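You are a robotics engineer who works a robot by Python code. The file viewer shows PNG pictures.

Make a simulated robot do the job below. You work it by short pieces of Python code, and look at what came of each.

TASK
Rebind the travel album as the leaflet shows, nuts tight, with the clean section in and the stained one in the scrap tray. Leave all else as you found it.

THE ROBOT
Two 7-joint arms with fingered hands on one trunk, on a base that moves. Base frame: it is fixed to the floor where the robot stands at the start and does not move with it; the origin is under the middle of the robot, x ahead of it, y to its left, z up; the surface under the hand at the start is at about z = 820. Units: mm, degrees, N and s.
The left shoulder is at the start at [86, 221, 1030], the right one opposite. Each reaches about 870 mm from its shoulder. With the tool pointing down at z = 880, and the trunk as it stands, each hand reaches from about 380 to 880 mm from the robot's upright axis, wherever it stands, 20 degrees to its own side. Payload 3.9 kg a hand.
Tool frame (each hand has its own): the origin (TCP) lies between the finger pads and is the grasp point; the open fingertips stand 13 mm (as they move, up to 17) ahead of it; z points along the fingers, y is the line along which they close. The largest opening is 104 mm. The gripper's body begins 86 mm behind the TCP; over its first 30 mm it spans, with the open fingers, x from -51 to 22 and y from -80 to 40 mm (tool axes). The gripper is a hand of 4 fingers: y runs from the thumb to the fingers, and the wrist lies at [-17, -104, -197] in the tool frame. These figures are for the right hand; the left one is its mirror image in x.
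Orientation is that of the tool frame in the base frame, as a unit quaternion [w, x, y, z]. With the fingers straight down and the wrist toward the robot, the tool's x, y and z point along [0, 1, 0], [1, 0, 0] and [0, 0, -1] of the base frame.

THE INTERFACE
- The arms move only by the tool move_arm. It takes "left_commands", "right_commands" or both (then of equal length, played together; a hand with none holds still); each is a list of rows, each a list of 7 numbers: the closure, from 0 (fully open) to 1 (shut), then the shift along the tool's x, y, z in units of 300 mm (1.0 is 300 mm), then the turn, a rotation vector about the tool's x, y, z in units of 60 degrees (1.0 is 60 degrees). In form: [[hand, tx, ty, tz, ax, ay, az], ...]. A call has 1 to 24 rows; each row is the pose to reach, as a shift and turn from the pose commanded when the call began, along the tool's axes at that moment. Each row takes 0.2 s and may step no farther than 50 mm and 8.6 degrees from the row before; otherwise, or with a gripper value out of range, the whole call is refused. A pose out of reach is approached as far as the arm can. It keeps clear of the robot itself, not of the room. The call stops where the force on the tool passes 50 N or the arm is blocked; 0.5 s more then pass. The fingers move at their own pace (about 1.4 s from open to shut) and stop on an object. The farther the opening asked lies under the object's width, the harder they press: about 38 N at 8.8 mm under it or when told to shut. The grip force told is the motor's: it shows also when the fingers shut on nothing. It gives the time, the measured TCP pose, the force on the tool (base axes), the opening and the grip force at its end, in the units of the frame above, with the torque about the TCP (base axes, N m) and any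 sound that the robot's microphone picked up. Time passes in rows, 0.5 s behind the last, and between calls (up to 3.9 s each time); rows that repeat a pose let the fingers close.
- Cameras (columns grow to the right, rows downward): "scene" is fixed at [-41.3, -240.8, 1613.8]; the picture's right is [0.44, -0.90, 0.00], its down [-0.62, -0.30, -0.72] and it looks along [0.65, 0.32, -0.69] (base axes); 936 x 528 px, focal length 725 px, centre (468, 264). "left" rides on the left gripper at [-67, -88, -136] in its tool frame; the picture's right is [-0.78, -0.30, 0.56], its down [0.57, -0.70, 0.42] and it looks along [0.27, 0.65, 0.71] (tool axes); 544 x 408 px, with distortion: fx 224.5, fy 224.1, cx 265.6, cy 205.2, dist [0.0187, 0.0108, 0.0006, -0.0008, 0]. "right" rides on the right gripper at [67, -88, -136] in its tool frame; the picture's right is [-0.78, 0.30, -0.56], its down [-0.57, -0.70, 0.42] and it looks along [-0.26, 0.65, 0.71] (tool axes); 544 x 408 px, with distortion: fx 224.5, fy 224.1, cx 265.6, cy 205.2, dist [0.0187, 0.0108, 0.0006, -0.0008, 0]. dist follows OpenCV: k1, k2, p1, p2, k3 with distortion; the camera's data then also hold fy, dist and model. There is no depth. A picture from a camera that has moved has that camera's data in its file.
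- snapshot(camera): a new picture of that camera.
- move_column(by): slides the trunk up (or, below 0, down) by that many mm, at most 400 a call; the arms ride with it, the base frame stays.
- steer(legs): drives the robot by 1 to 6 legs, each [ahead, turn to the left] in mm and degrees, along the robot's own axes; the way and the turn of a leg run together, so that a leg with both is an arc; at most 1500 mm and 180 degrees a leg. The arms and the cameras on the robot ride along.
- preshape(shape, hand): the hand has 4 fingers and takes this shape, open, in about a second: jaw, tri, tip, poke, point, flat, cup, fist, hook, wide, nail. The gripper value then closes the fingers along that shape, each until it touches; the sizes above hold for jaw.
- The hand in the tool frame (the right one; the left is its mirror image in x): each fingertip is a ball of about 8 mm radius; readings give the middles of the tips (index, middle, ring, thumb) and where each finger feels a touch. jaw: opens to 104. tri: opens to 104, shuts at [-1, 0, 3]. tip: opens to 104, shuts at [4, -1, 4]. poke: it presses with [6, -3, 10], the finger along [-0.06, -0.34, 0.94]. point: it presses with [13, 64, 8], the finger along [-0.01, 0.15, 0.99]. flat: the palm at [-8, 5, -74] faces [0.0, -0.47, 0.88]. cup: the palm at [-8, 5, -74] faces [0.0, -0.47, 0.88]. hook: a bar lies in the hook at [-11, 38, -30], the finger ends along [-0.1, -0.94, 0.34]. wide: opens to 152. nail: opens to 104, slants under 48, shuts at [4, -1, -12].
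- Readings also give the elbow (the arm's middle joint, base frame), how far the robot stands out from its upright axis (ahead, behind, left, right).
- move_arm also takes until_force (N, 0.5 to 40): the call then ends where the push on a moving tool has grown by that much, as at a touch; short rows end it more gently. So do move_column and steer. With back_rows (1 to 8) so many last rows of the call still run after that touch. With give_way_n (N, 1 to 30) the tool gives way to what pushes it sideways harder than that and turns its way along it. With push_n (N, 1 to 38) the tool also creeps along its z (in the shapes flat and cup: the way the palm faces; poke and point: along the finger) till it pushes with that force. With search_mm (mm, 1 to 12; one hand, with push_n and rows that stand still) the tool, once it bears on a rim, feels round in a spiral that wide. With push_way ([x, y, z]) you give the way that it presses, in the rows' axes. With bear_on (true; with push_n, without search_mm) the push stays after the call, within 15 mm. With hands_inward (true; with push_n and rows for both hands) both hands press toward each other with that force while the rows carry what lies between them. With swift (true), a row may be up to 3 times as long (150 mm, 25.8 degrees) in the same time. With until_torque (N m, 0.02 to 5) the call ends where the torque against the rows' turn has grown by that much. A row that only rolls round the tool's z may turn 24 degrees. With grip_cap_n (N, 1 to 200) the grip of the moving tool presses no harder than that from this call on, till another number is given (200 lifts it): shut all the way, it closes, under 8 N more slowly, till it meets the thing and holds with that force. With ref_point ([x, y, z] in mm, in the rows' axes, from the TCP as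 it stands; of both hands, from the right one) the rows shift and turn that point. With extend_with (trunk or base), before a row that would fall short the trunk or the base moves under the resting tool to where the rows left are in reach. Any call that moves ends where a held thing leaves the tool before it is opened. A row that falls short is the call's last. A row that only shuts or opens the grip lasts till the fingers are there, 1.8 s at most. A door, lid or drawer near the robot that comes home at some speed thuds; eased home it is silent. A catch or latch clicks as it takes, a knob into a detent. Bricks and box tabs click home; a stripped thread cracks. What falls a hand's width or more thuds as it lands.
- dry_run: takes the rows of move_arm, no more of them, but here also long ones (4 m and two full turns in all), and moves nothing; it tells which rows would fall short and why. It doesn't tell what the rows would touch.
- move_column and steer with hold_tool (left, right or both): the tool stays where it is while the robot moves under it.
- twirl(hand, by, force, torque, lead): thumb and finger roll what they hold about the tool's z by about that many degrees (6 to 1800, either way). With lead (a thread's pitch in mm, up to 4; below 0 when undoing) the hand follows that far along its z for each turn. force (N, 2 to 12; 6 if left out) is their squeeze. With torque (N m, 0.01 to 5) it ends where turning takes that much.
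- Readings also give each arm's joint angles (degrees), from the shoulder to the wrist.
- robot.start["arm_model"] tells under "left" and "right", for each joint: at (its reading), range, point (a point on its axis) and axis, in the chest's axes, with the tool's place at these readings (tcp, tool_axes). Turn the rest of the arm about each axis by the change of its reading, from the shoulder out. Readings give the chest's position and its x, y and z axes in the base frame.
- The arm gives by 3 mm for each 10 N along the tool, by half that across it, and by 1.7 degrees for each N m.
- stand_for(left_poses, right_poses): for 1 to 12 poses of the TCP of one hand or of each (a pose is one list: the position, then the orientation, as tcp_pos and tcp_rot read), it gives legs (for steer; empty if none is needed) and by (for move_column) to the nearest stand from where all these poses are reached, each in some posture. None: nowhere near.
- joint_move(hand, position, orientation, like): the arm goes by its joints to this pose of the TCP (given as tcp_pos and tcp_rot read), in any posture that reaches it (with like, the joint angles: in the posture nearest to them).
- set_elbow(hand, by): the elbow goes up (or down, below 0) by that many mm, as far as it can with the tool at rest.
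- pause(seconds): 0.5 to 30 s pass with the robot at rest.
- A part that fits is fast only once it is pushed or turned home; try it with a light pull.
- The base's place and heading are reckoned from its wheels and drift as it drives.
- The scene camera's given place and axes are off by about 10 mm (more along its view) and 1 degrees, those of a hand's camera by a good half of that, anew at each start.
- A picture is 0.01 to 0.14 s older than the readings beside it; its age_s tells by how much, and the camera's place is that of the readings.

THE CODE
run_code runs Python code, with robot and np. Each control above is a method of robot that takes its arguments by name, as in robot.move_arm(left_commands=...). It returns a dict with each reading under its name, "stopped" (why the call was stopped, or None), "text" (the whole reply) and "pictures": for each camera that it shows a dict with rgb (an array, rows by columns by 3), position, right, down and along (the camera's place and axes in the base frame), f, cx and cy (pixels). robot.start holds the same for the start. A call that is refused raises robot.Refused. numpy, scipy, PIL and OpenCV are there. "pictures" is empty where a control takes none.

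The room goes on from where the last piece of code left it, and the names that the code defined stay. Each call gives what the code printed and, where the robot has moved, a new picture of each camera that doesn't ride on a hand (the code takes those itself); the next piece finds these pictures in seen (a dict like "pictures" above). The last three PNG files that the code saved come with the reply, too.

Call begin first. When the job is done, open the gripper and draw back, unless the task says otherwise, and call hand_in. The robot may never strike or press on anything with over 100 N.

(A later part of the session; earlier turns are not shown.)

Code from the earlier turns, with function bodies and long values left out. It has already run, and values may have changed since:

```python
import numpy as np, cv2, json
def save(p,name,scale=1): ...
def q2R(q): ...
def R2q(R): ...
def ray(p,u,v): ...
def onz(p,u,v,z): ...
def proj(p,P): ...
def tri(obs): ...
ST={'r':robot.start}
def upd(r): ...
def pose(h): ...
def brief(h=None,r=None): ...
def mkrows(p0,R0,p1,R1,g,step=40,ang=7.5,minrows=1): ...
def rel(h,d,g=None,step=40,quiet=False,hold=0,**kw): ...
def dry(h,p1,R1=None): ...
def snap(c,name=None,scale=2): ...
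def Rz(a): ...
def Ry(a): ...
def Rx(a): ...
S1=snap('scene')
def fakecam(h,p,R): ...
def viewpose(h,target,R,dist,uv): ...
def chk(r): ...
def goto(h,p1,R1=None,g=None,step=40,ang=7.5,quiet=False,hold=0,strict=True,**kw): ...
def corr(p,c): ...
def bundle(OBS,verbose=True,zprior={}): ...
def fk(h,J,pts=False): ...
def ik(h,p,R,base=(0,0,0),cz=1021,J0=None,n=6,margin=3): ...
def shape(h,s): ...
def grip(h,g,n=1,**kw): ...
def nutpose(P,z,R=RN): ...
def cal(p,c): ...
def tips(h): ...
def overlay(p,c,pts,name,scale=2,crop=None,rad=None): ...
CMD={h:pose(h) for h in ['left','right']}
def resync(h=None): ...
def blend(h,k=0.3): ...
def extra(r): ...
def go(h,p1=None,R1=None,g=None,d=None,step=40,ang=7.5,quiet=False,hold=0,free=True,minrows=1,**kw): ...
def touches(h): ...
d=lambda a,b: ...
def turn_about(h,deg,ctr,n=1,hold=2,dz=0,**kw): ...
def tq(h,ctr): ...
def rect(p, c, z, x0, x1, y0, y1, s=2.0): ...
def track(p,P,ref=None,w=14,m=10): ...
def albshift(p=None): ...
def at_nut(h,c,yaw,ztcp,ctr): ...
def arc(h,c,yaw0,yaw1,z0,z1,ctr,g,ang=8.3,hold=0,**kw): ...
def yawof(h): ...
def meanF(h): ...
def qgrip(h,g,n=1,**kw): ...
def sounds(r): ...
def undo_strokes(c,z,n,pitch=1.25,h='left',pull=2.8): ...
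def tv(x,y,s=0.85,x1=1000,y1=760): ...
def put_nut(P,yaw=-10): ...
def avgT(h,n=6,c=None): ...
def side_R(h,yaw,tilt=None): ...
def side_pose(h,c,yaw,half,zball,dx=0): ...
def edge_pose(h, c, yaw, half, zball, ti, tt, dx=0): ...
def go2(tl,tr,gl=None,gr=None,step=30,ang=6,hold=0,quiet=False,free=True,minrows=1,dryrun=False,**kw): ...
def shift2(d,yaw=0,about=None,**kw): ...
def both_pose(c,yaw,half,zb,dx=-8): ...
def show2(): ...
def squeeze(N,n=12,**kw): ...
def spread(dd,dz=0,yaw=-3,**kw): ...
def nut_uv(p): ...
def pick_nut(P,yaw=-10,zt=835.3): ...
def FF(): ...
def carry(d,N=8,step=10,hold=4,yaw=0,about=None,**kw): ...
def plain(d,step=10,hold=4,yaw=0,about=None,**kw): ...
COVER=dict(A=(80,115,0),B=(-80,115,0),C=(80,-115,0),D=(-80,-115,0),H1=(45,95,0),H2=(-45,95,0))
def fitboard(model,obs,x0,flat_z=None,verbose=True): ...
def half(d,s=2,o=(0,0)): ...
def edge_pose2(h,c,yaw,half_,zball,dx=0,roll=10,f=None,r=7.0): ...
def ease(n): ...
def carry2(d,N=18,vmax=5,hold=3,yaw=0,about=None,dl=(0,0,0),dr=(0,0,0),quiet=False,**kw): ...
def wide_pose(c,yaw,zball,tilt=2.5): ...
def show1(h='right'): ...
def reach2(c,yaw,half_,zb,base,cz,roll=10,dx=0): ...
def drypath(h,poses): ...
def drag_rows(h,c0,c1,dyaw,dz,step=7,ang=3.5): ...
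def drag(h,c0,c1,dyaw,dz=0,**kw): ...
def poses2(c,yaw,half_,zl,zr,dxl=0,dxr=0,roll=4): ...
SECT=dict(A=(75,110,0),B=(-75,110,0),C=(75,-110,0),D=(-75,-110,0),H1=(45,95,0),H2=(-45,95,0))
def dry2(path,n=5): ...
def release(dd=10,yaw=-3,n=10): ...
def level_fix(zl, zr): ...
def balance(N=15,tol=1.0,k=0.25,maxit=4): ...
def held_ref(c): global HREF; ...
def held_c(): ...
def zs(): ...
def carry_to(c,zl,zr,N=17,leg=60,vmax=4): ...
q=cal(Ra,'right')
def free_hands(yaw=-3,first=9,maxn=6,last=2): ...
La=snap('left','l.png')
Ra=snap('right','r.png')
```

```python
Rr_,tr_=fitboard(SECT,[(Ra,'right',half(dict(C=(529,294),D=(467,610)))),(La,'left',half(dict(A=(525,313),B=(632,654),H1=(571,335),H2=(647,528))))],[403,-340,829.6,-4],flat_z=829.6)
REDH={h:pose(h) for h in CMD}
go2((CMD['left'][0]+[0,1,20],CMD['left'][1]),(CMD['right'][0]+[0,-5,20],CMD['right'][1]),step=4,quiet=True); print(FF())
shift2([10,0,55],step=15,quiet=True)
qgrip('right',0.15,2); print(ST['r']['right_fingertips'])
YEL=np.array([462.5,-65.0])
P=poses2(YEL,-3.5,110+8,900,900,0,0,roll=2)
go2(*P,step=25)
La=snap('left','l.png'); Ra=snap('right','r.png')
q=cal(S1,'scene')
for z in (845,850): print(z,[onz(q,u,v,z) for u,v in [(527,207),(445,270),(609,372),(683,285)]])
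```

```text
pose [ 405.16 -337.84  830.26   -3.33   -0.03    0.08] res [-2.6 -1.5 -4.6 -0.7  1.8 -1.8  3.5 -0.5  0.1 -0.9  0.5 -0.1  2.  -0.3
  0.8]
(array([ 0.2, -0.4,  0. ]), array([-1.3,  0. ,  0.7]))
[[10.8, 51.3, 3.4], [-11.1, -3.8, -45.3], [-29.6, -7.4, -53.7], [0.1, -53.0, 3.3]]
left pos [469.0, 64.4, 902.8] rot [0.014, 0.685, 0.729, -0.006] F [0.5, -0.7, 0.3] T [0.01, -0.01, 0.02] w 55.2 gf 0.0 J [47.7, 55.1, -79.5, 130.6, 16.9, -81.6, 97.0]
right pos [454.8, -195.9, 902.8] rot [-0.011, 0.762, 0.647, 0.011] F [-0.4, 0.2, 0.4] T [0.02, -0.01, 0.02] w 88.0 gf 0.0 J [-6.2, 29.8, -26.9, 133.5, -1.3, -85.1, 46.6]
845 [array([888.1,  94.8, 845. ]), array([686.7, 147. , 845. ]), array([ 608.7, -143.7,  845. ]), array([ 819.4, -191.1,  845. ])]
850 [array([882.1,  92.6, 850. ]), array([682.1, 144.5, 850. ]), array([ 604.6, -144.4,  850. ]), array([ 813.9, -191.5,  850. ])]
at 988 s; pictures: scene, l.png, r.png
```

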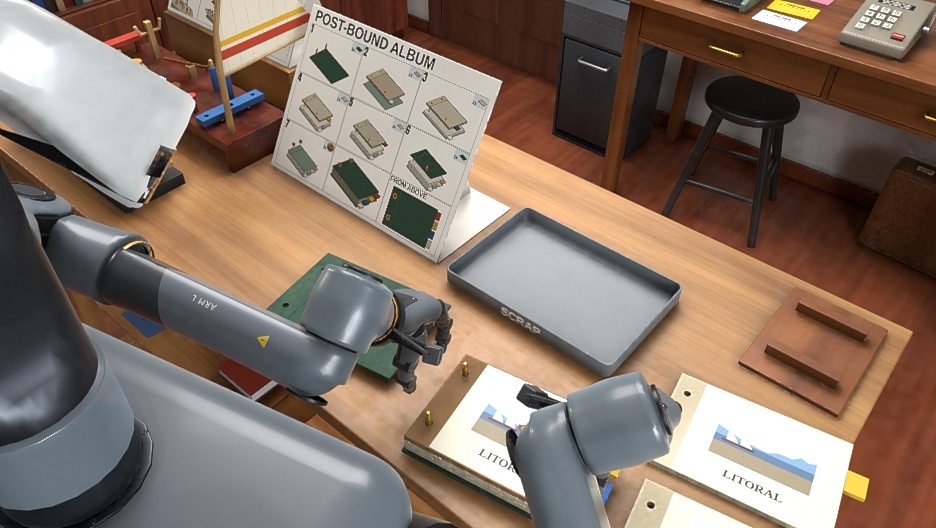

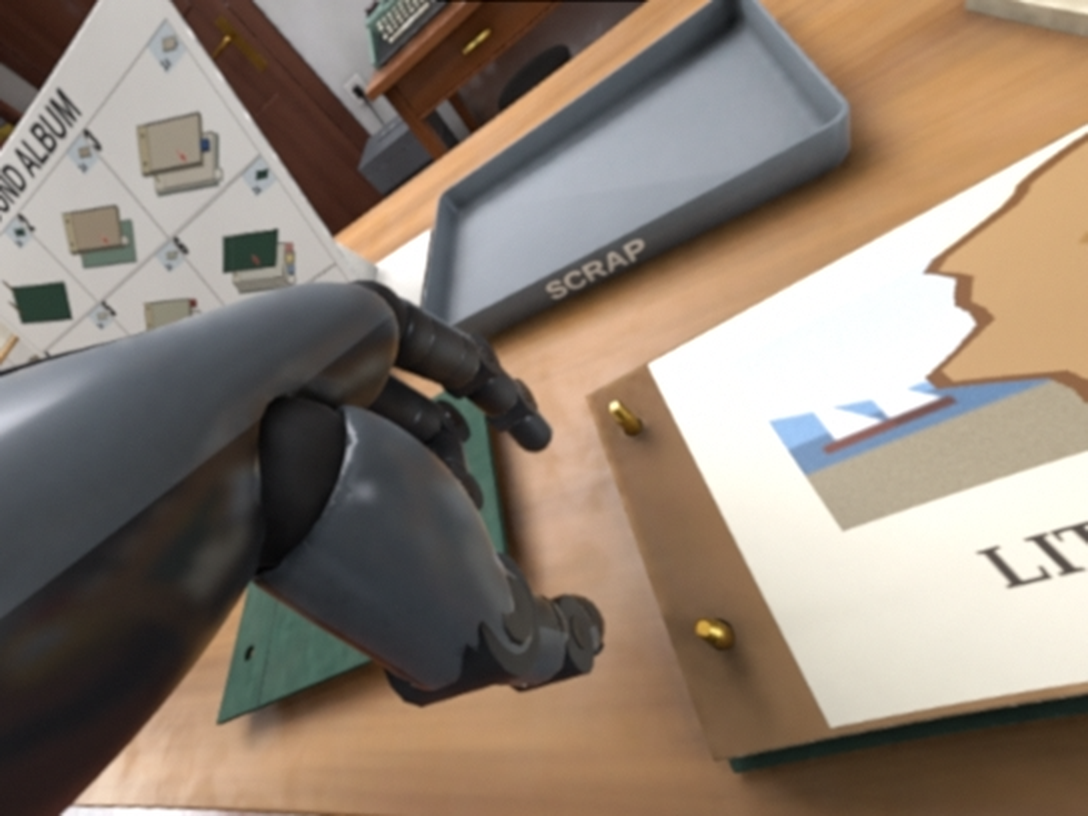

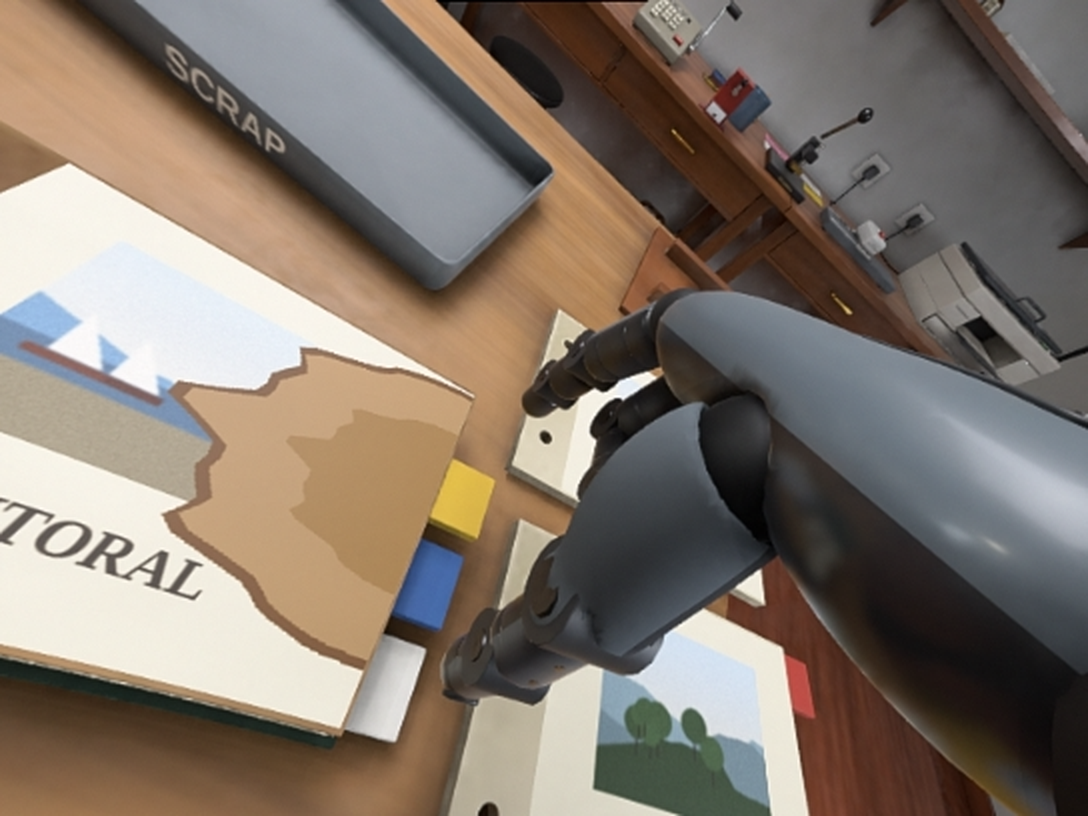

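```python
Rs,ts=fitboard(SECT,[(Ra,'right',half(dict(C=(476,393),D=(342,731)))),(La,'left',half(dict(A=(586,398),B=(716,761))))],[462,-64,852,-3],flat_z=852.2)
YEL=ts[:2].copy(); yY=np.degrees(np.arctan2(Rs[1,0],Rs[0,0]))
shift2([0,0,35],quiet=True)
r=upd(robot.move_column(by=-35)); resync(); print(r['chest position'])
TR=np.array([744,-22.])
dry2([poses2(YEL,yY,110,892,892,roll=2),poses2([600,-45],-8,110,885,885,roll=2),poses2(TR,-14,110,875,875,roll=2),poses2(TR,-14,110,832,832,roll=2)])
go2(*poses2(YEL,yY,115,868,868,roll=2),quiet=True,step=10)
go2(*poses2(YEL,yY,113.5,848.6,848.6,roll=2),quiet=True,step=4,hold=3); level_fix(848.6,848.6); show2()
```

```text
pose [464.31 -64.83 852.38  -3.83  -0.01   0.  ] res [-0.8  0.7 -1.2 -1.   0.5 -0.5  1.2 -0.2  0.5 -0.1  0. ]
[0.3, -0.4, 1198.8]
every row is in reach
left idx [508.9  51.4 849.2] thumb [437.1  57.  849.7] F [-0.5  1.  -0.1] touch [array([509. ,  43.7, 850.2]), None, None, None]
right idx [ 507.9 -187.3  847.1] thumb [ 403.3 -180.4  847.3] F [-0.1 -0.2 -0.2] touch []
at 994 s; pictures: scene
```

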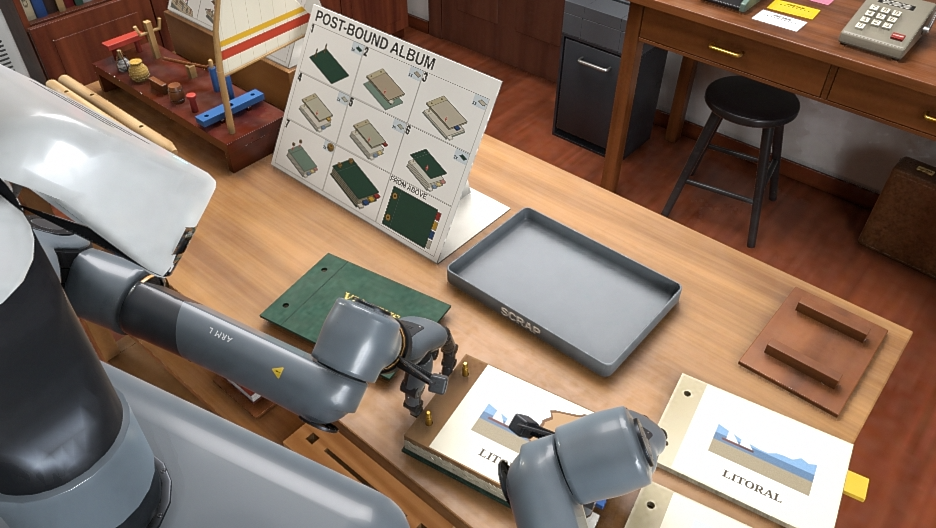

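```python
go2((CMD['left'][0]+[0,2,-0.5],CMD['left'][1]),(CMD['right'][0]+[0,2,0.7],CMD['right'][1]),quiet=True,free=False)
r=squeeze(5,n=12,grip_cap_n=1); show2()
r=squeeze(15,n=10); balance(); show2()
held_ref(YEL+[0,1])
for dz in [3,3,4]:
    carry2([0,0,dz],N=15,vmax=1.5,hold=6)
show2()
La=snap('left','l.png'); Ra=snap('right','r.png')
```

```text
> left_mean force: [0.02, 3.89, 0.51]
  > left_touch: [[-16.3, 34.1, 2.6], -, -, [-7.0, -37.4, 0.9]]
  > right_mean force: [-0.27, -4.53, 0.09]
  > right_touch: [[16.7, 49.8, 2.1], -, -, [6.1, -54.6, 1.2]]
left idx [508.3  50.1 847.7] thumb [437.7  56.6 847.1] F [0.  3.9 0.5] touch [array([509.2,  44.6, 848.8]), None, None, array([437.3,  50.2, 849.7])]
right idx [ 509.3 -183.6  847.4] thumb [ 404.6 -176.6  848. ] F [-0.3 -4.5  0.1] touch [array([ 508.9, -177.6,  848.9]), None, None, array([ 404.3, -169.4,  849.8])]
  > left_mean force: [-0.41, 13.43, 0.94]
  > left_touch: [[-14.3, 34.7, 1.7], -, -, [-6.7, -37.9, 0.1]]
  > right_mean force: [-0.69, -13.16, 0.86]
  > right_touch: [[17.2, 50.3, 2.3], -, -, [3.6, -52.9, 0.9]]
L [474.4, 58.3, 850.6] R [455.4, -184.8, 851.1] FL [-0.4 14.7  1.5] FR [ -0.  -15.1   1. ] sum [-0.4 -0.5  2.4] w 55.6 89.8 []
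left idx [508.6  49.9 847.7] thumb [437.8  58.1 847.2] F [-0.4 14.7  1.5] touch [array([510.1,  46.2, 849.2]), None, None, array([436.4,  51. , 850.5])]
right idx [ 507.8 -183.8  847.9] thumb [ 403.2 -177.6  848.5] F [ -0.  -15.1   1. ] touch [array([ 507.9, -177.9,  848.8]), None, None, array([ 404.7, -171.7,  850.4])]
L [474.7, 58.3, 851.5] R [455.8, -183.8, 852.7] FL [ 0.  14.4 -1.4] FR [ -0.4 -15.9  -1.1] sum [-0.3 -1.5 -2.5] w 55.6 89.8 []
L [475.3, 58.4, 855.7] R [456.6, -183.8, 854.7] FL [ 0.8 14.6 -1.2] FR [ -0.9 -15.1  -0.8] sum [-0.1 -0.5 -2. ] w 55.6 89.8 []
L [474.8, 57.4, 860.1] R [457.0, -184.6, 859.5] FL [ 0.5 15.2 -1.3] FR [ -0.9 -15.3  -1.2] sum [-0.5 -0.1 -2.5] w 55.3 89.8 []
left idx [509.   49.1 857.2] thumb [438.2  57.1 856.7] F [ 0.5 15.2 -1.3] touch [array([510.5,  44.9, 859.5]), None, None, array([436.4,  49.6, 860.3])]
right idx [ 509.4 -183.7  856.2] thumb [ 404.1 -177.9  856.9] F [ -0.9 -15.3  -1.2] touch [array([ 508.4, -178.4,  857.5]), None, None, array([ 405.5, -170.4,  858.7])]
at 1009 s; pictures: scene, l.png, r.png
```

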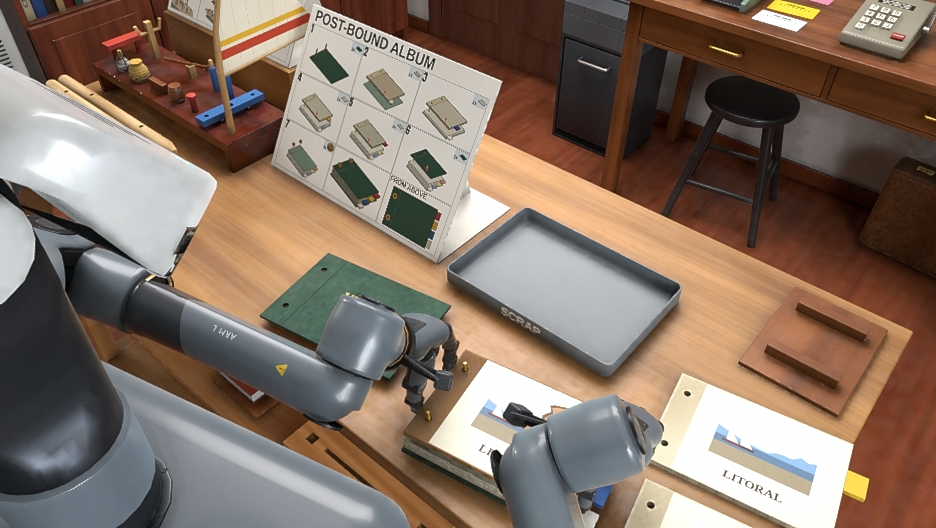

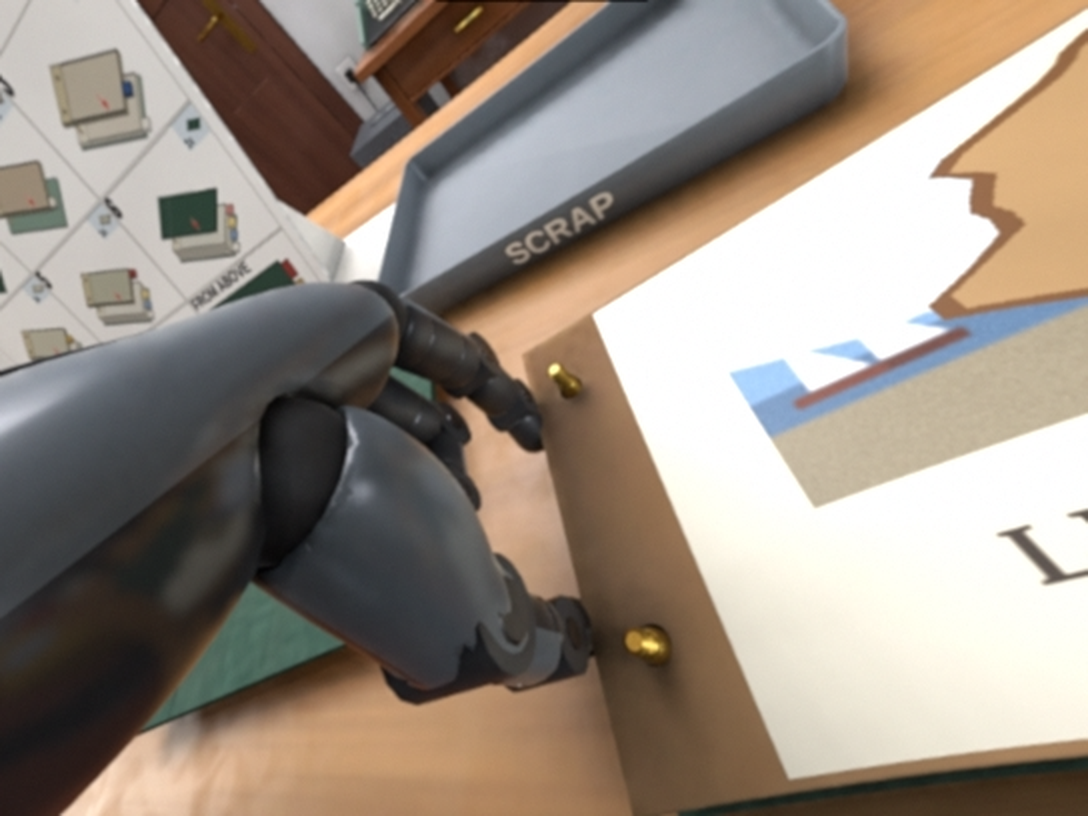

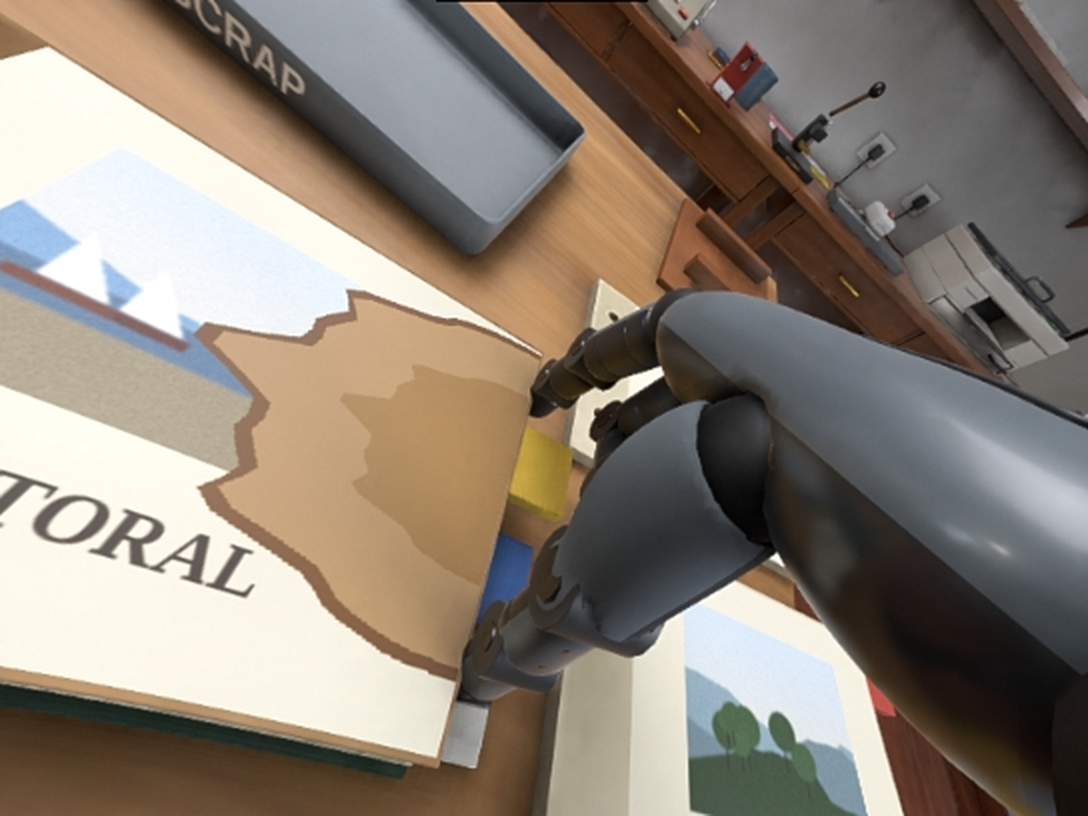

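```python
REF=[]
for dz in [7,7,5,5]:
    carry2([0,0,dz],N=15,vmax=2,hold=4); p=snap('left'); p['zs']=zs(); REF.append(p); print(zs())
carry2([0,0,10],N=16,vmax=3,hold=3); print(zs())
save(np.vstack([np.hstack([p['rgb'][165:215,260:310] for p in REF]),np.hstack([p['rgb'][298:348,303:353] for p in REF])]),'o.png',6)
```

```text
L [475.5, 57.9, 865.9] R [457.4, -183.2, 866.1] FL [ 0.5 14.2 -0.9] FR [ -1.2 -15.2  -1. ] sum [-0.7 -1.1 -2. ] w 55.2 89.8 []
[862.7084491644854, 863.4133389313802]
L [475.1, 58.6, 872.6] R [456.6, -183.6, 874.0] FL [ 0.5 14.7 -1.4] FR [ -0.9 -14.6  -1.1] sum [-0.5  0.1 -2.5] w 55.1 89.8 []
[869.4205037284507, 871.3133321993537]
L [474.1, 58.1, 877.9] R [456.2, -184.0, 878.7] FL [ 0.9 15.1 -1.3] FR [ -0.6 -15.1  -1.2] sum [ 0.3 -0.1 -2.5] w 54.8 89.8 []
[874.7206096945026, 876.0133321993537]
L [475.9, 57.3, 882.2] R [456.2, -183.8, 885.0] FL [ 0.6 15.2 -1.1] FR [ -0.6 -15.1  -1.1] sum [-0.1  0.1 -2.2] w 54.8 89.8 []
[879.0205037284508, 882.3133321993537]
L [475.2, 57.8, 893.3] R [455.7, -182.7, 894.4] FL [ 0.8 16.2 -0.8] FR [ -1.3 -16.1  -0.7] sum [-0.5  0.1 -1.5] w 54.8 89.8 []
[890.1206096945026, 891.6090299853938]
at 1021 s; pictures: scene, o.png
```

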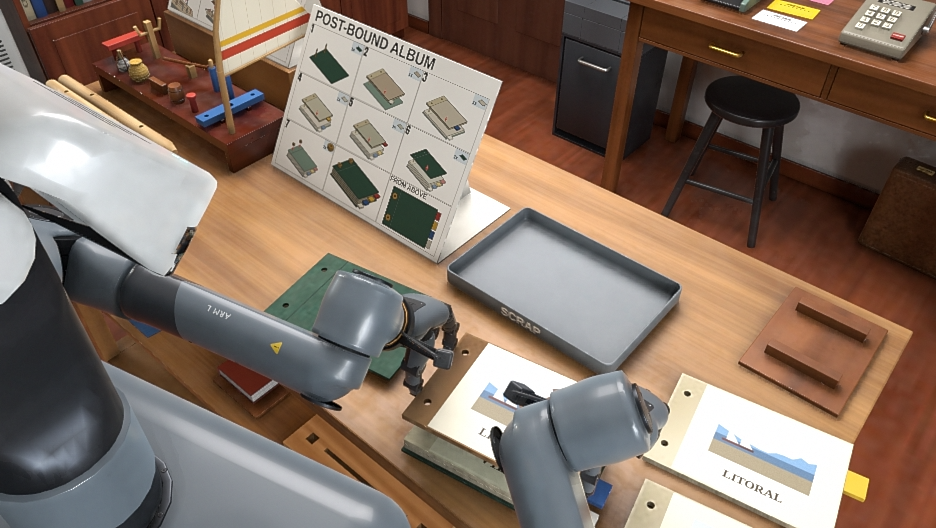

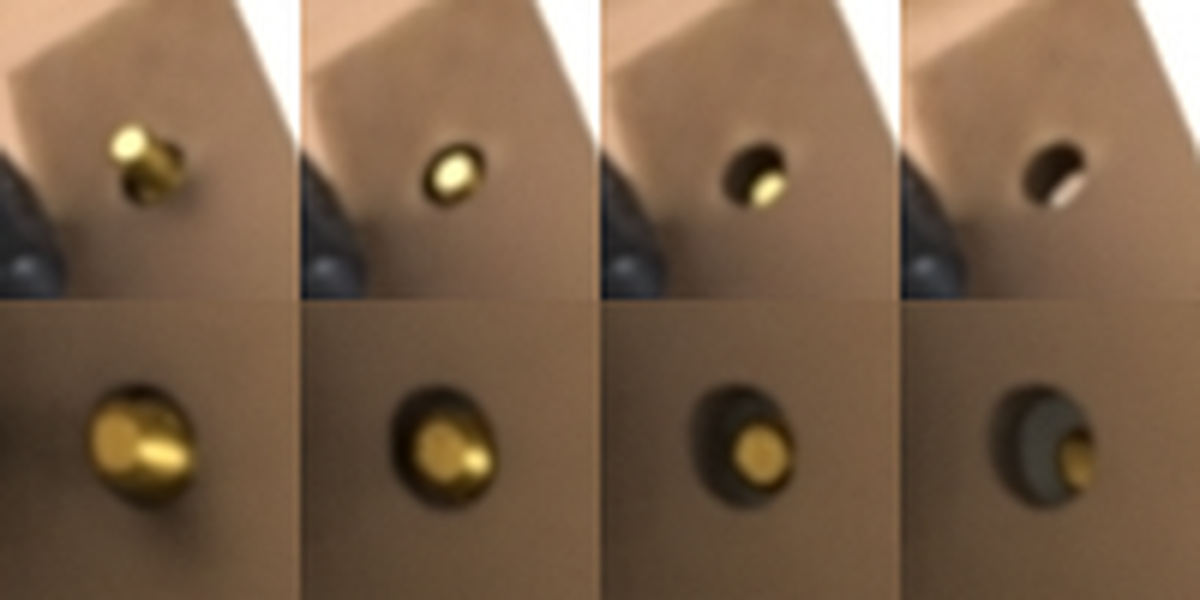

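```python
carry_to([600,-45],886,887)
carry2([0,0,0],yaw=-10,about=held_c(),N=17,vmax=3,hold=3)
carry_to(TR,872,873); show2(); brief()
La=snap('left','l.png'); Ra=snap('right','r.png')
```

```text
L [521.3, 62.3, 893.2] R [500.7, -176.9, 892.2] FL [ 0.8 16.6 -1.3] FR [ -1.2 -17.   -1.2] sum [-0.4 -0.4 -2.5] w 54.8 89.8 []
L [564.5, 69.7, 891.0] R [545.7, -170.6, 890.7] FL [ 0.7 16.8 -1.3] FR [ -1.  -16.8  -1.1] sum [-0.2 -0.1 -2.4] w 54.9 89.7 []
L [610.3, 77.7, 887.7] R [590.9, -164.4, 890.3] FL [ 0.6 17.1 -1. ] FR [ -1.3 -16.6  -0.8] sum [-0.8  0.6 -1.8] w 54.8 89.7 []
L [632.5, 73.7, 888.8] R [570.9, -160.3, 890.9] FL [ 3.2 17.1 -1.1] FR [ -2.9 -16.7  -1.2] sum [ 0.3  0.4 -2.2] w 54.5 89.7 []
L [678.9, 80.1, 883.9] R [617.1, -151.9, 885.9] FL [ 2.9 16.3 -1.3] FR [ -2.6 -16.2  -0.8] sum [ 0.3  0.  -2.1] w 54.5 89.7 []
L [728.2, 87.9, 877.2] R [664.7, -145.7, 880.7] FL [ 3.6 17.5 -1.4] FR [ -3.4 -17.   -1. ] sum [ 0.2  0.5 -2.4] w 54.2 89.7 []
L [777.5, 96.6, 877.0] R [711.9, -137.9, 877.0] FL [ 3.6 16.6 -1. ] FR [ -2.3 -16.3  -1.2] sum [ 1.2  0.3 -2.2] w 54.2 89.7 []
left idx [809.8  82.5 874.3] thumb [742.  102.9 873.8] F [ 3.6 16.6 -1. ] touch [array([809.4,  77.5, 875.4]), None, None, array([739.9,  97.4, 874.8])]
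right idx [ 764.7 -145.   873.6] thumb [ 662.8 -121.9  873.3] F [ -2.3 -16.3  -1.2] touch [array([ 765.2, -141.1,  875.3]), None, None, array([ 664.3, -114.3,  874.1])]
left pos [777.5, 96.6, 877.0] rot [0.015, 0.742, 0.671, -0.005] F [2.8, 16.0, -1.0] T [0.06, 0.02, 0.26] w 54.2 gf 1.3 J [66.8, 28.8, -69.7, 56.7, 50.2, -48.0, 46.6]
right pos [711.9, -137.9, 877.0] rot [-0.009, 0.825, 0.565, 0.01] F [-4.1, -16.3, -1.2] T [-0.08, 0.01, -0.58] w 89.7 gf 0.8 J [40.7, 12.5, -26.8, 72.0, 1.2, -78.5, 54.9]
at 1046 s; pictures: scene, l.png, r.png
```

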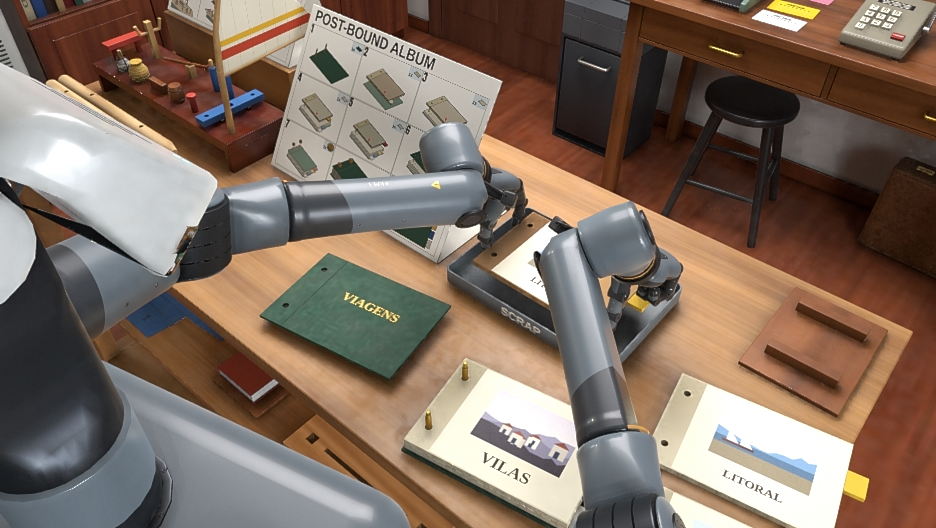

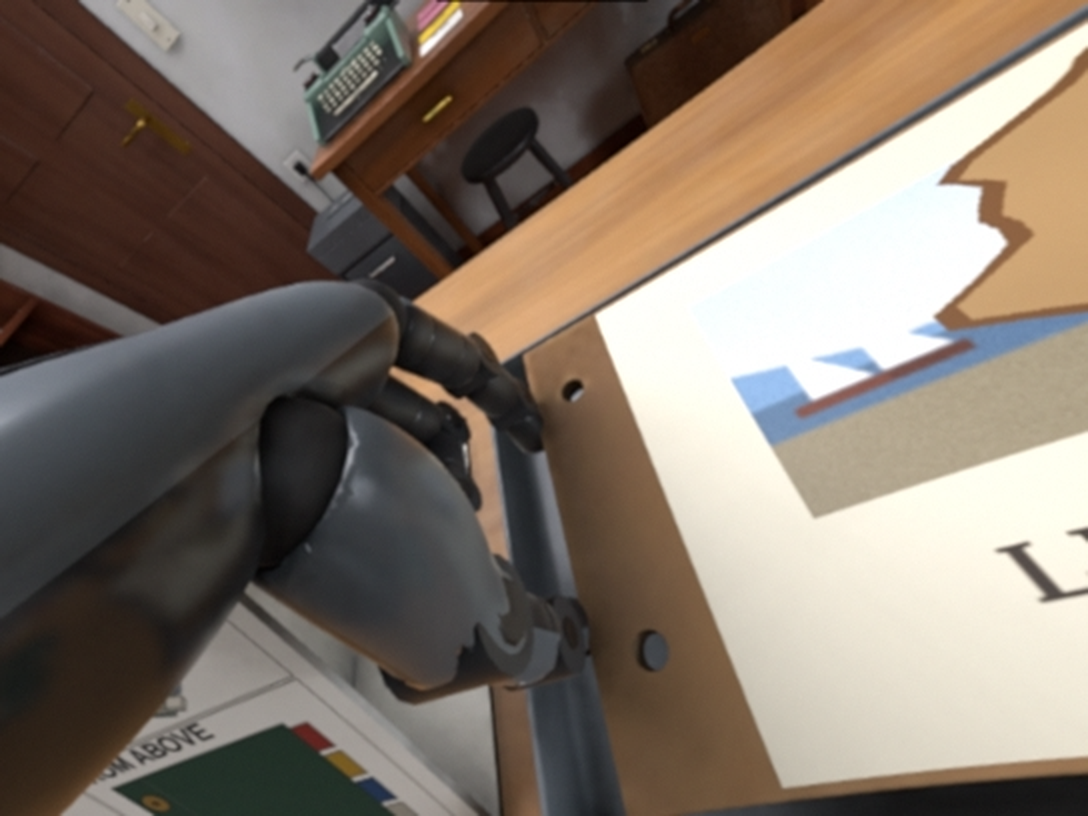

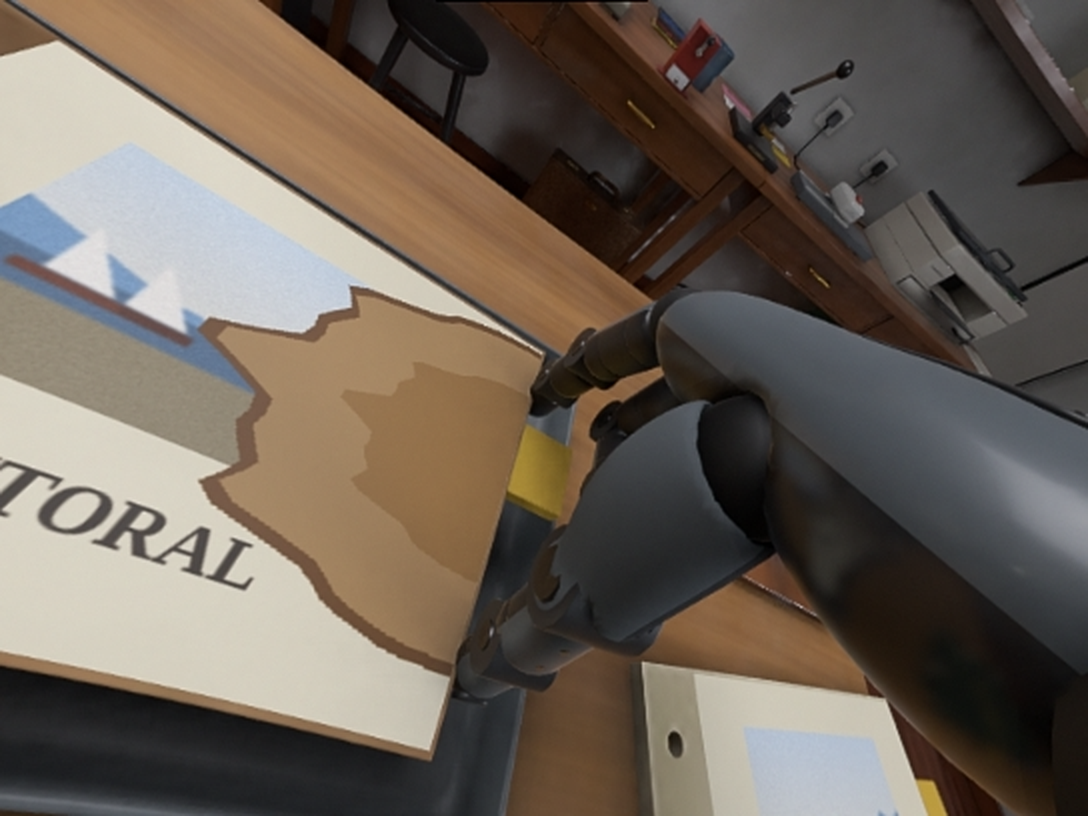

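```python
carry2([-5,-3,-16],N=15,vmax=3,hold=4)
carry2([0,0,-12],N=15,vmax=2.5,hold=4)
a,b=FF(); assert abs((a+b)[2]+2.2)<1.5
carry2([0,0,-8],N=15,vmax=2,hold=4); print(zs())
for i in range(8):
    a,b=FF()
    dl=0 if a[2]>0.2 else -1.5; dr=0 if b[2]>0.2 else -1.5
    if dl==0 and dr==0: break
    carry2([0,0,0],dl=(0,0,dl),dr=(0,0,dr),N=15,vmax=2,hold=5)
show2()
La=snap('left','l.png'); Ra=snap('right','r.png')
```

```text
L [772.0, 92.0, 861.3] R [707.1, -140.1, 860.0] FL [ 3.  15.  -1.1] FR [ -3.  -15.2  -1. ] sum [ 0.  -0.2 -2.1] w 54.2 89.7 []
L [772.1, 92.4, 849.4] R [708.4, -141.9, 848.7] FL [ 2.4 14.4 -1.1] FR [ -2.9 -14.6  -0.8] sum [-0.5 -0.2 -1.9] w 54.2 89.7 []
L [773.0, 92.5, 840.0] R [709.6, -139.2, 840.3] FL [ 2.8 14.4 -0.8] FR [ -2.9 -14.8  -1.1] sum [-0.1 -0.4 -1.9] w 54.2 89.7 []
[837.0522911322141, 837.2038446932789]
L [771.7, 93.3, 838.6] R [709.0, -140.1, 840.3] FL [ 3.1 14.9 -0.9] FR [ -2.9 -14.8  -0.7] sum [ 0.1  0.1 -1.6] w 54.2 89.7 []
L [771.2, 92.3, 837.2] R [707.2, -141.6, 838.5] FL [ 2.5 14.5 -1.1] FR [ -2.7 -14.7  -1.3] sum [-0.2 -0.2 -2.4] w 54.2 89.7 []
L [771.0, 92.5, 837.1] R [708.4, -141.3, 835.7] FL [ 3.3 14.8  0.1] FR [ -3.2 -14.4  -1.1] sum [ 0.   0.4 -1. ] w 54.2 89.7 []
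L [771.1, 92.4, 836.9] R [707.9, -141.3, 835.4] FL [ 3.1 14.8  2.5] FR [ -2.6 -14.6  -1. ] sum [0.5 0.2 1.5] w 53.8 89.7 []
L [771.0, 92.4, 836.9] R [706.8, -140.8, 833.4] FL [ 2.9 14.7  2.5] FR [ -2.8 -14.9   0.7] sum [ 0.1 -0.2  3.2] w 53.8 89.7 []
left idx [802.9  78.5 833.3] thumb [735.5  98.8 833.7] F [ 2.9 14.7  2.5] touch [array([802. ,  74.2, 834.8]), None, None, array([732.1,  93.9, 830. ])]
right idx [ 759.6 -147.6  830.1] thumb [ 656.9 -123.   830.5] F [ -2.8 -14.9   0.7] touch [array([ 760.1, -143.6,  831.6]), None, None, array([ 658.5, -119.1,  829.2])]
at 1064 s; pictures: scene, l.png, r.png
```

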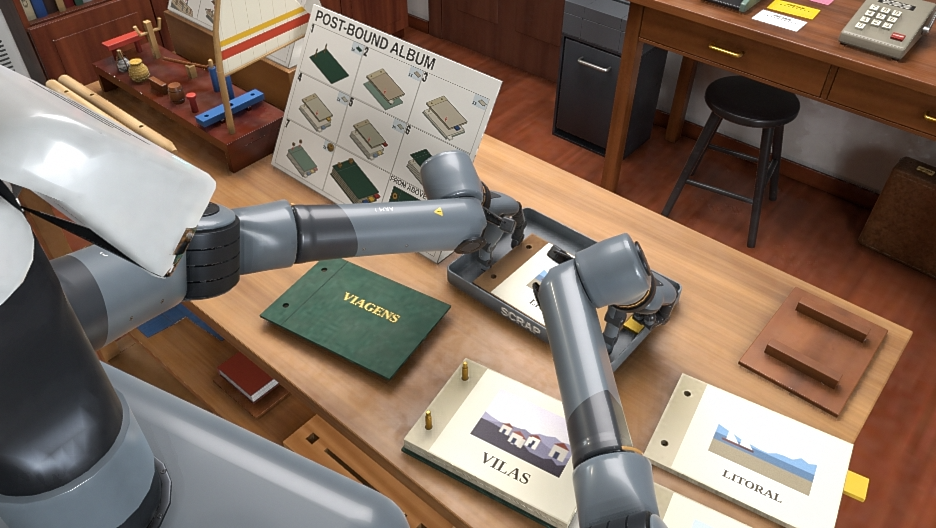

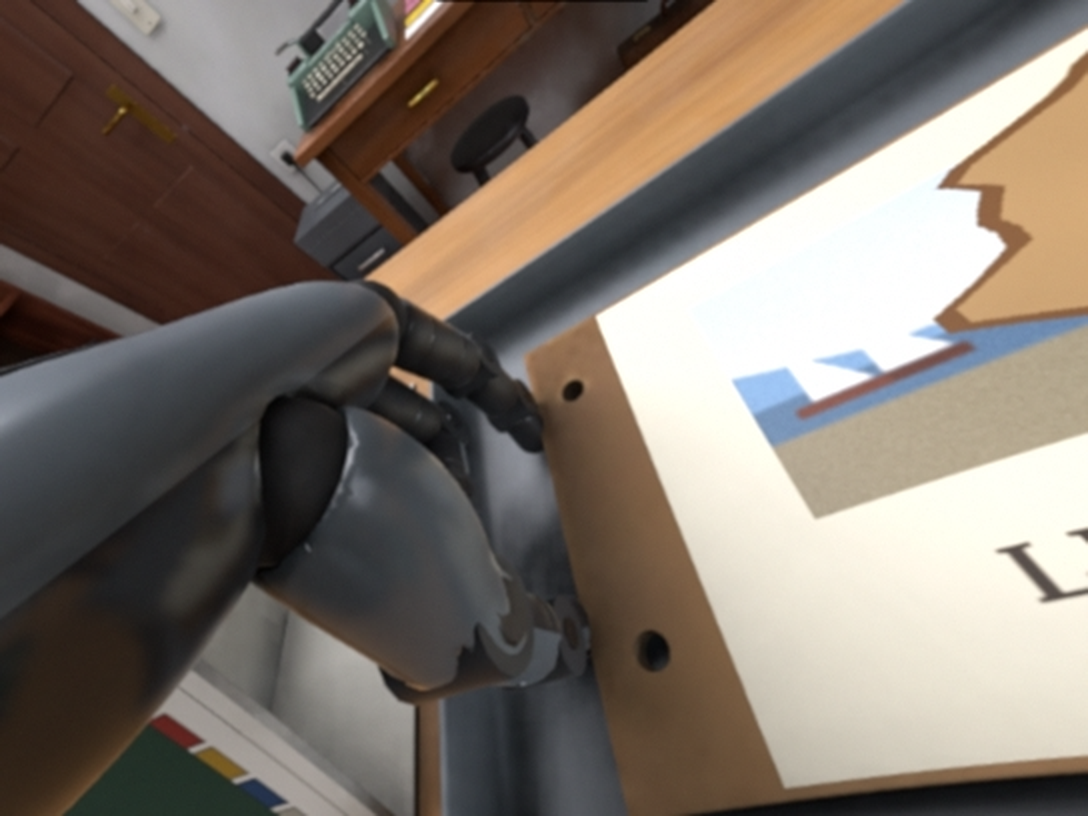

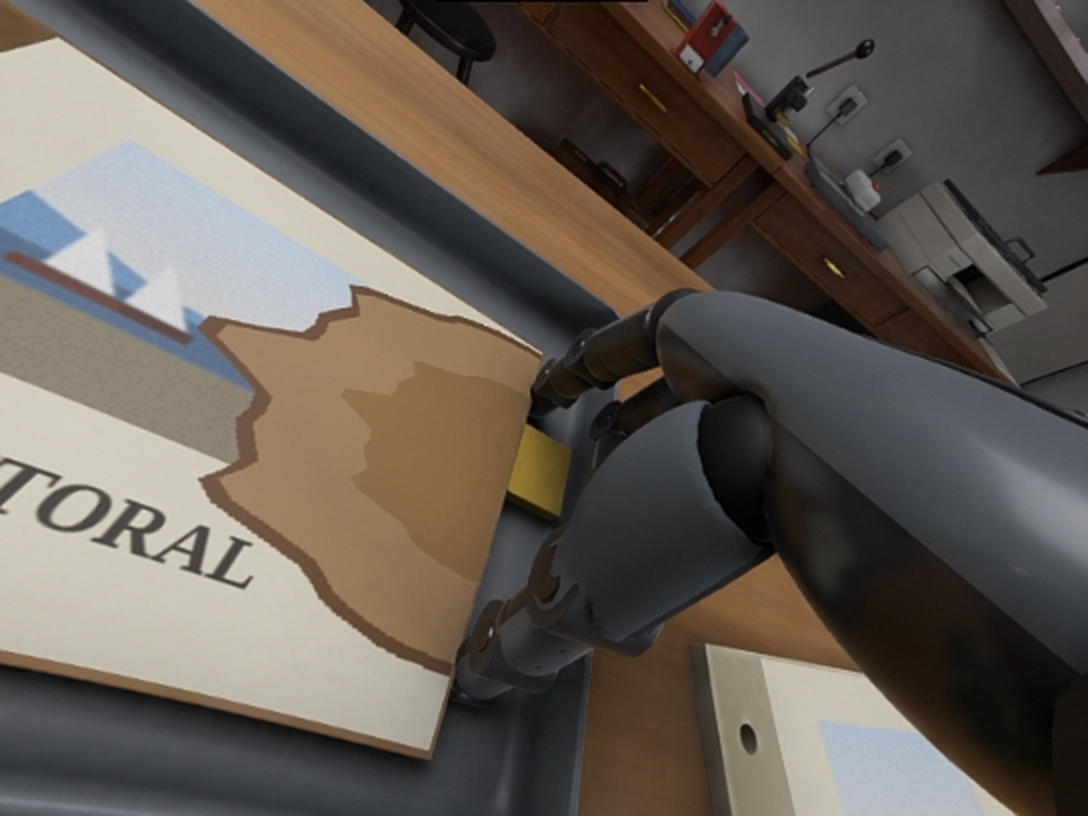

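```python
carry2([0,0,1.2],N=10,vmax=2,hold=3)
r=release(7,-14)
for i in range(4):
    if abs(FF()[0][1])<0.8 and abs(FF()[1][1])<0.8 and not r['stopped']: break
    r=release(2.5,-14,n=3)
show2()
shift2([0,0,15],step=3,quiet=True,hold=3); print(FF(),touches('left'),touches('right'))
La=snap('left','l.png'); Ra=snap('right','r.png')
```

```text
L [771.4, 92.6, 837.0] R [707.3, -142.2, 835.8] FL [ 1.7 10.1  0.8] FR [-2.  -9.9 -0.7] sum [-0.3  0.1  0.1] w 53.8 89.7 []
rel (array([-0.1,  2.8,  0.3]), array([-0.1, -1.9, -0.2])) [] stopped in row 12 (right hand): the held thing left the tool; the commanded pose is now the measured one
rel (array([ 0. , -0.5,  0.6]), array([ 0.1, -0.6,  0.1])) [] stopped in row 5 (left hand): the held thing left the tool; the commanded pose is now the measured one
rel (array([0. , 0.1, 0.1]), array([-0.1,  0.4,  0.1])) [] None
left idx [806.3  83.8 832.8] thumb [737.2 101.7 832.2] F [0.  0.1 0.1] touch []
right idx [ 758.4 -154.4  834.1] thumb [ 655.3 -130.5  834.1] F [-0.1  0.4  0.1] touch []
(array([ 0.3, -0.1,  0.2]), array([-0.4, -0.1, -0.1])) [] []
at 1072 s; pictures: scene, l.png, r.png
```

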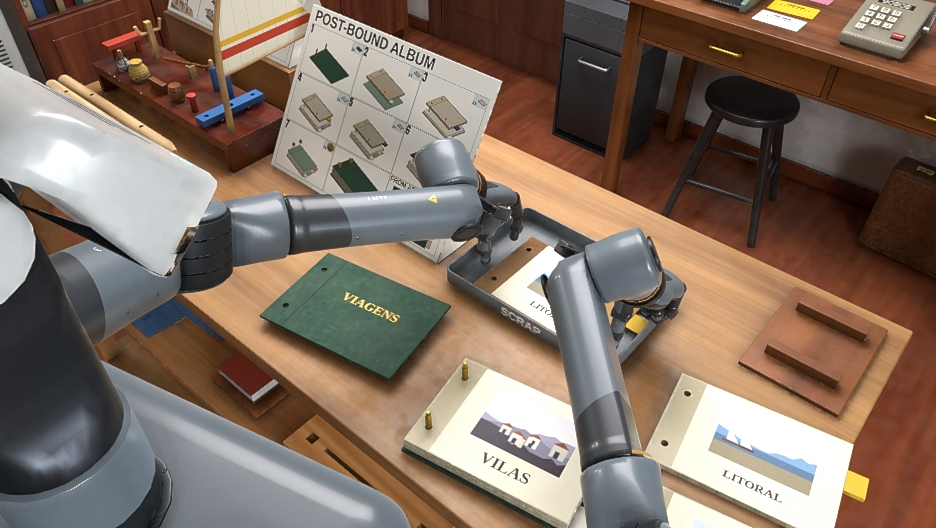

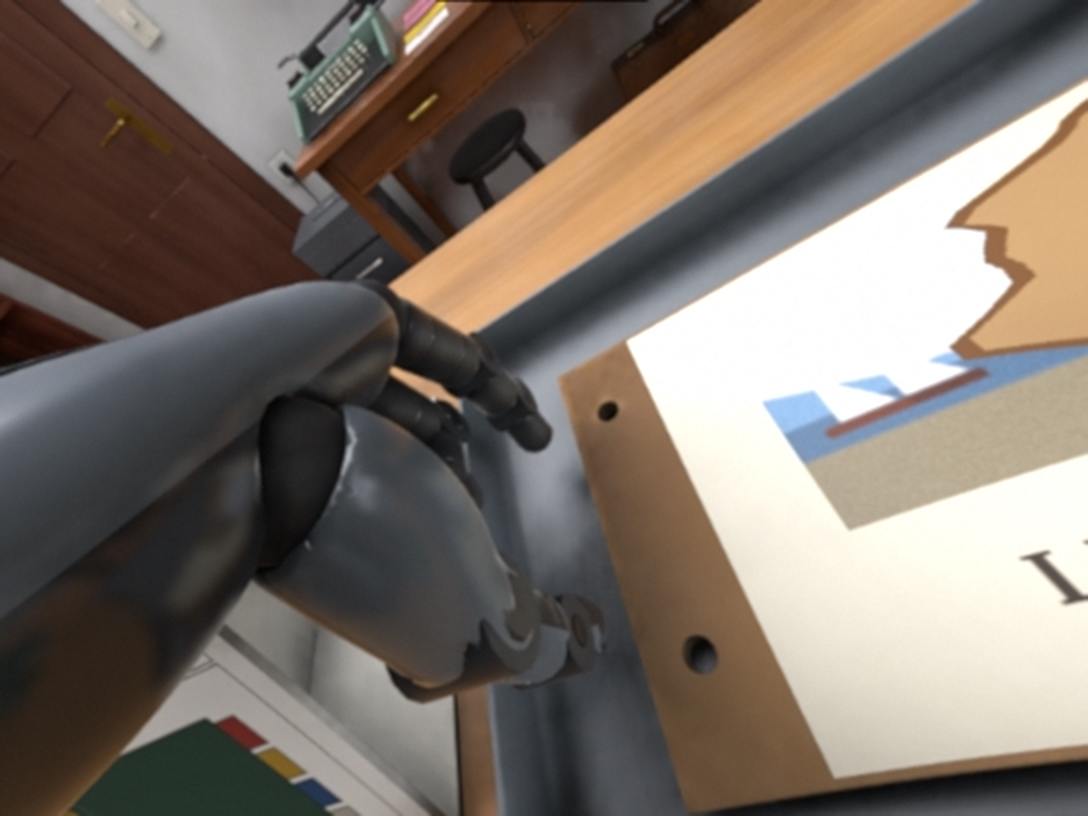

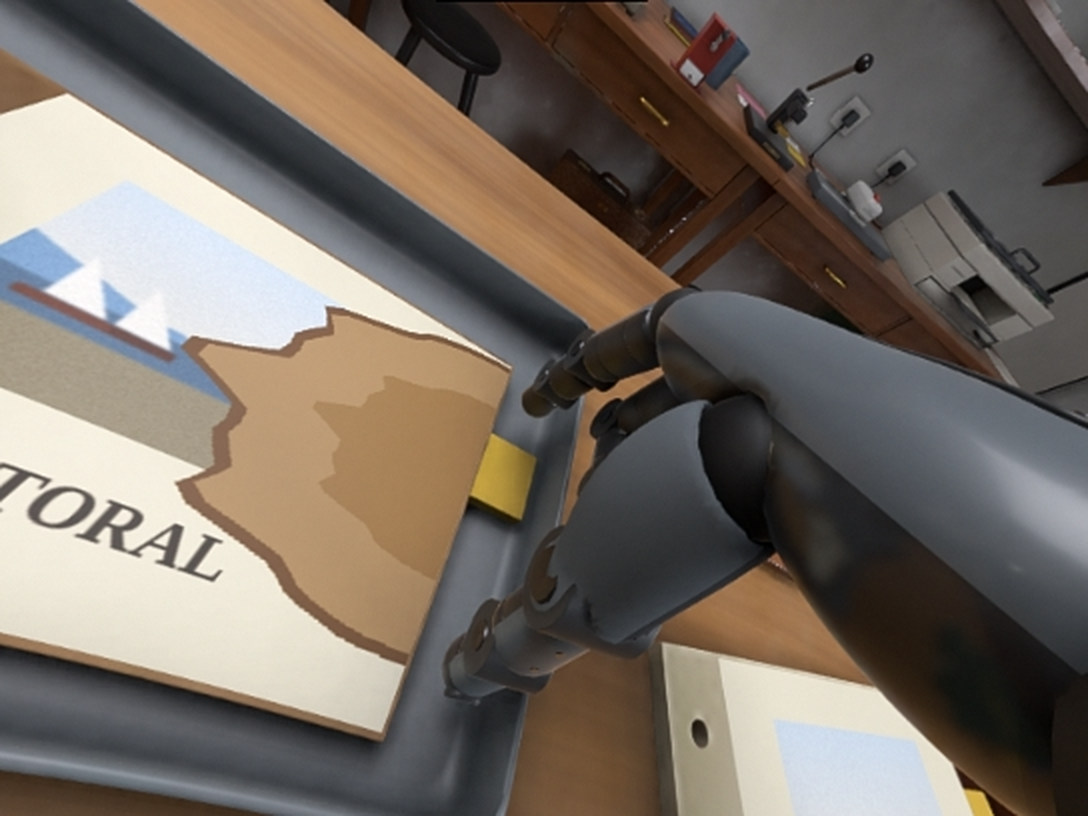

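```python
print(COVER,SECT)
show2()
```

```text
{'A': (80, 115, 0), 'B': (-80, 115, 0), 'C': (80, -115, 0), 'D': (-80, -115, 0), 'H1': (45, 95, 0), 'H2': (-45, 95, 0)} {'A': (75, 110, 0), 'B': (-75, 110, 0), 'C': (75, -110, 0), 'D': (-75, -110, 0), 'H1': (45, 95, 0), 'H2': (-45, 95, 0)}
left idx [805.9  83.6 848.8] thumb [736.8 101.5 848.2] F [ 0.3 -0.1  0.2] touch []
right idx [ 758.1 -153.7  848.1] thumb [ 655.  -129.7  848.3] F [-0.4 -0.1 -0.1] touch []
at 1072 s; pictures: none, as the robot has not moved
```

```python
resync()
go2((CMD['left'][0]+[-2,-2,20],CMD['left'][1]),(CMD['right'][0]+[0,0,20],CMD['right'][1]),step=6,quiet=True)
print(FF())
go2((CMD['left'][0]+[-12,-6,30],CMD['left'][1]),(CMD['right'][0]+[-10,0,30],CMD['right'][1]),step=8,quiet=True)
print(FF())
shift2([-80,-30,40],step=20,quiet=True)
show2()
```

```text
(array([0.1, 0.2, 0.4]), array([-0.1,  0. , -0.1]))
(array([-0.2,  0.1, -0.3]), array([ 0.7,  0.9, -1.2]))
left idx [711.1  46.3 939.8] thumb [642.   64.2 939. ] F [ 0.2 -0.5  0.2] touch []
right idx [ 666.8 -185.5  938.8] thumb [ 563.7 -161.5  938.6] F [-0.2  1.1  0.2] touch []
at 1077 s; pictures: scene
```

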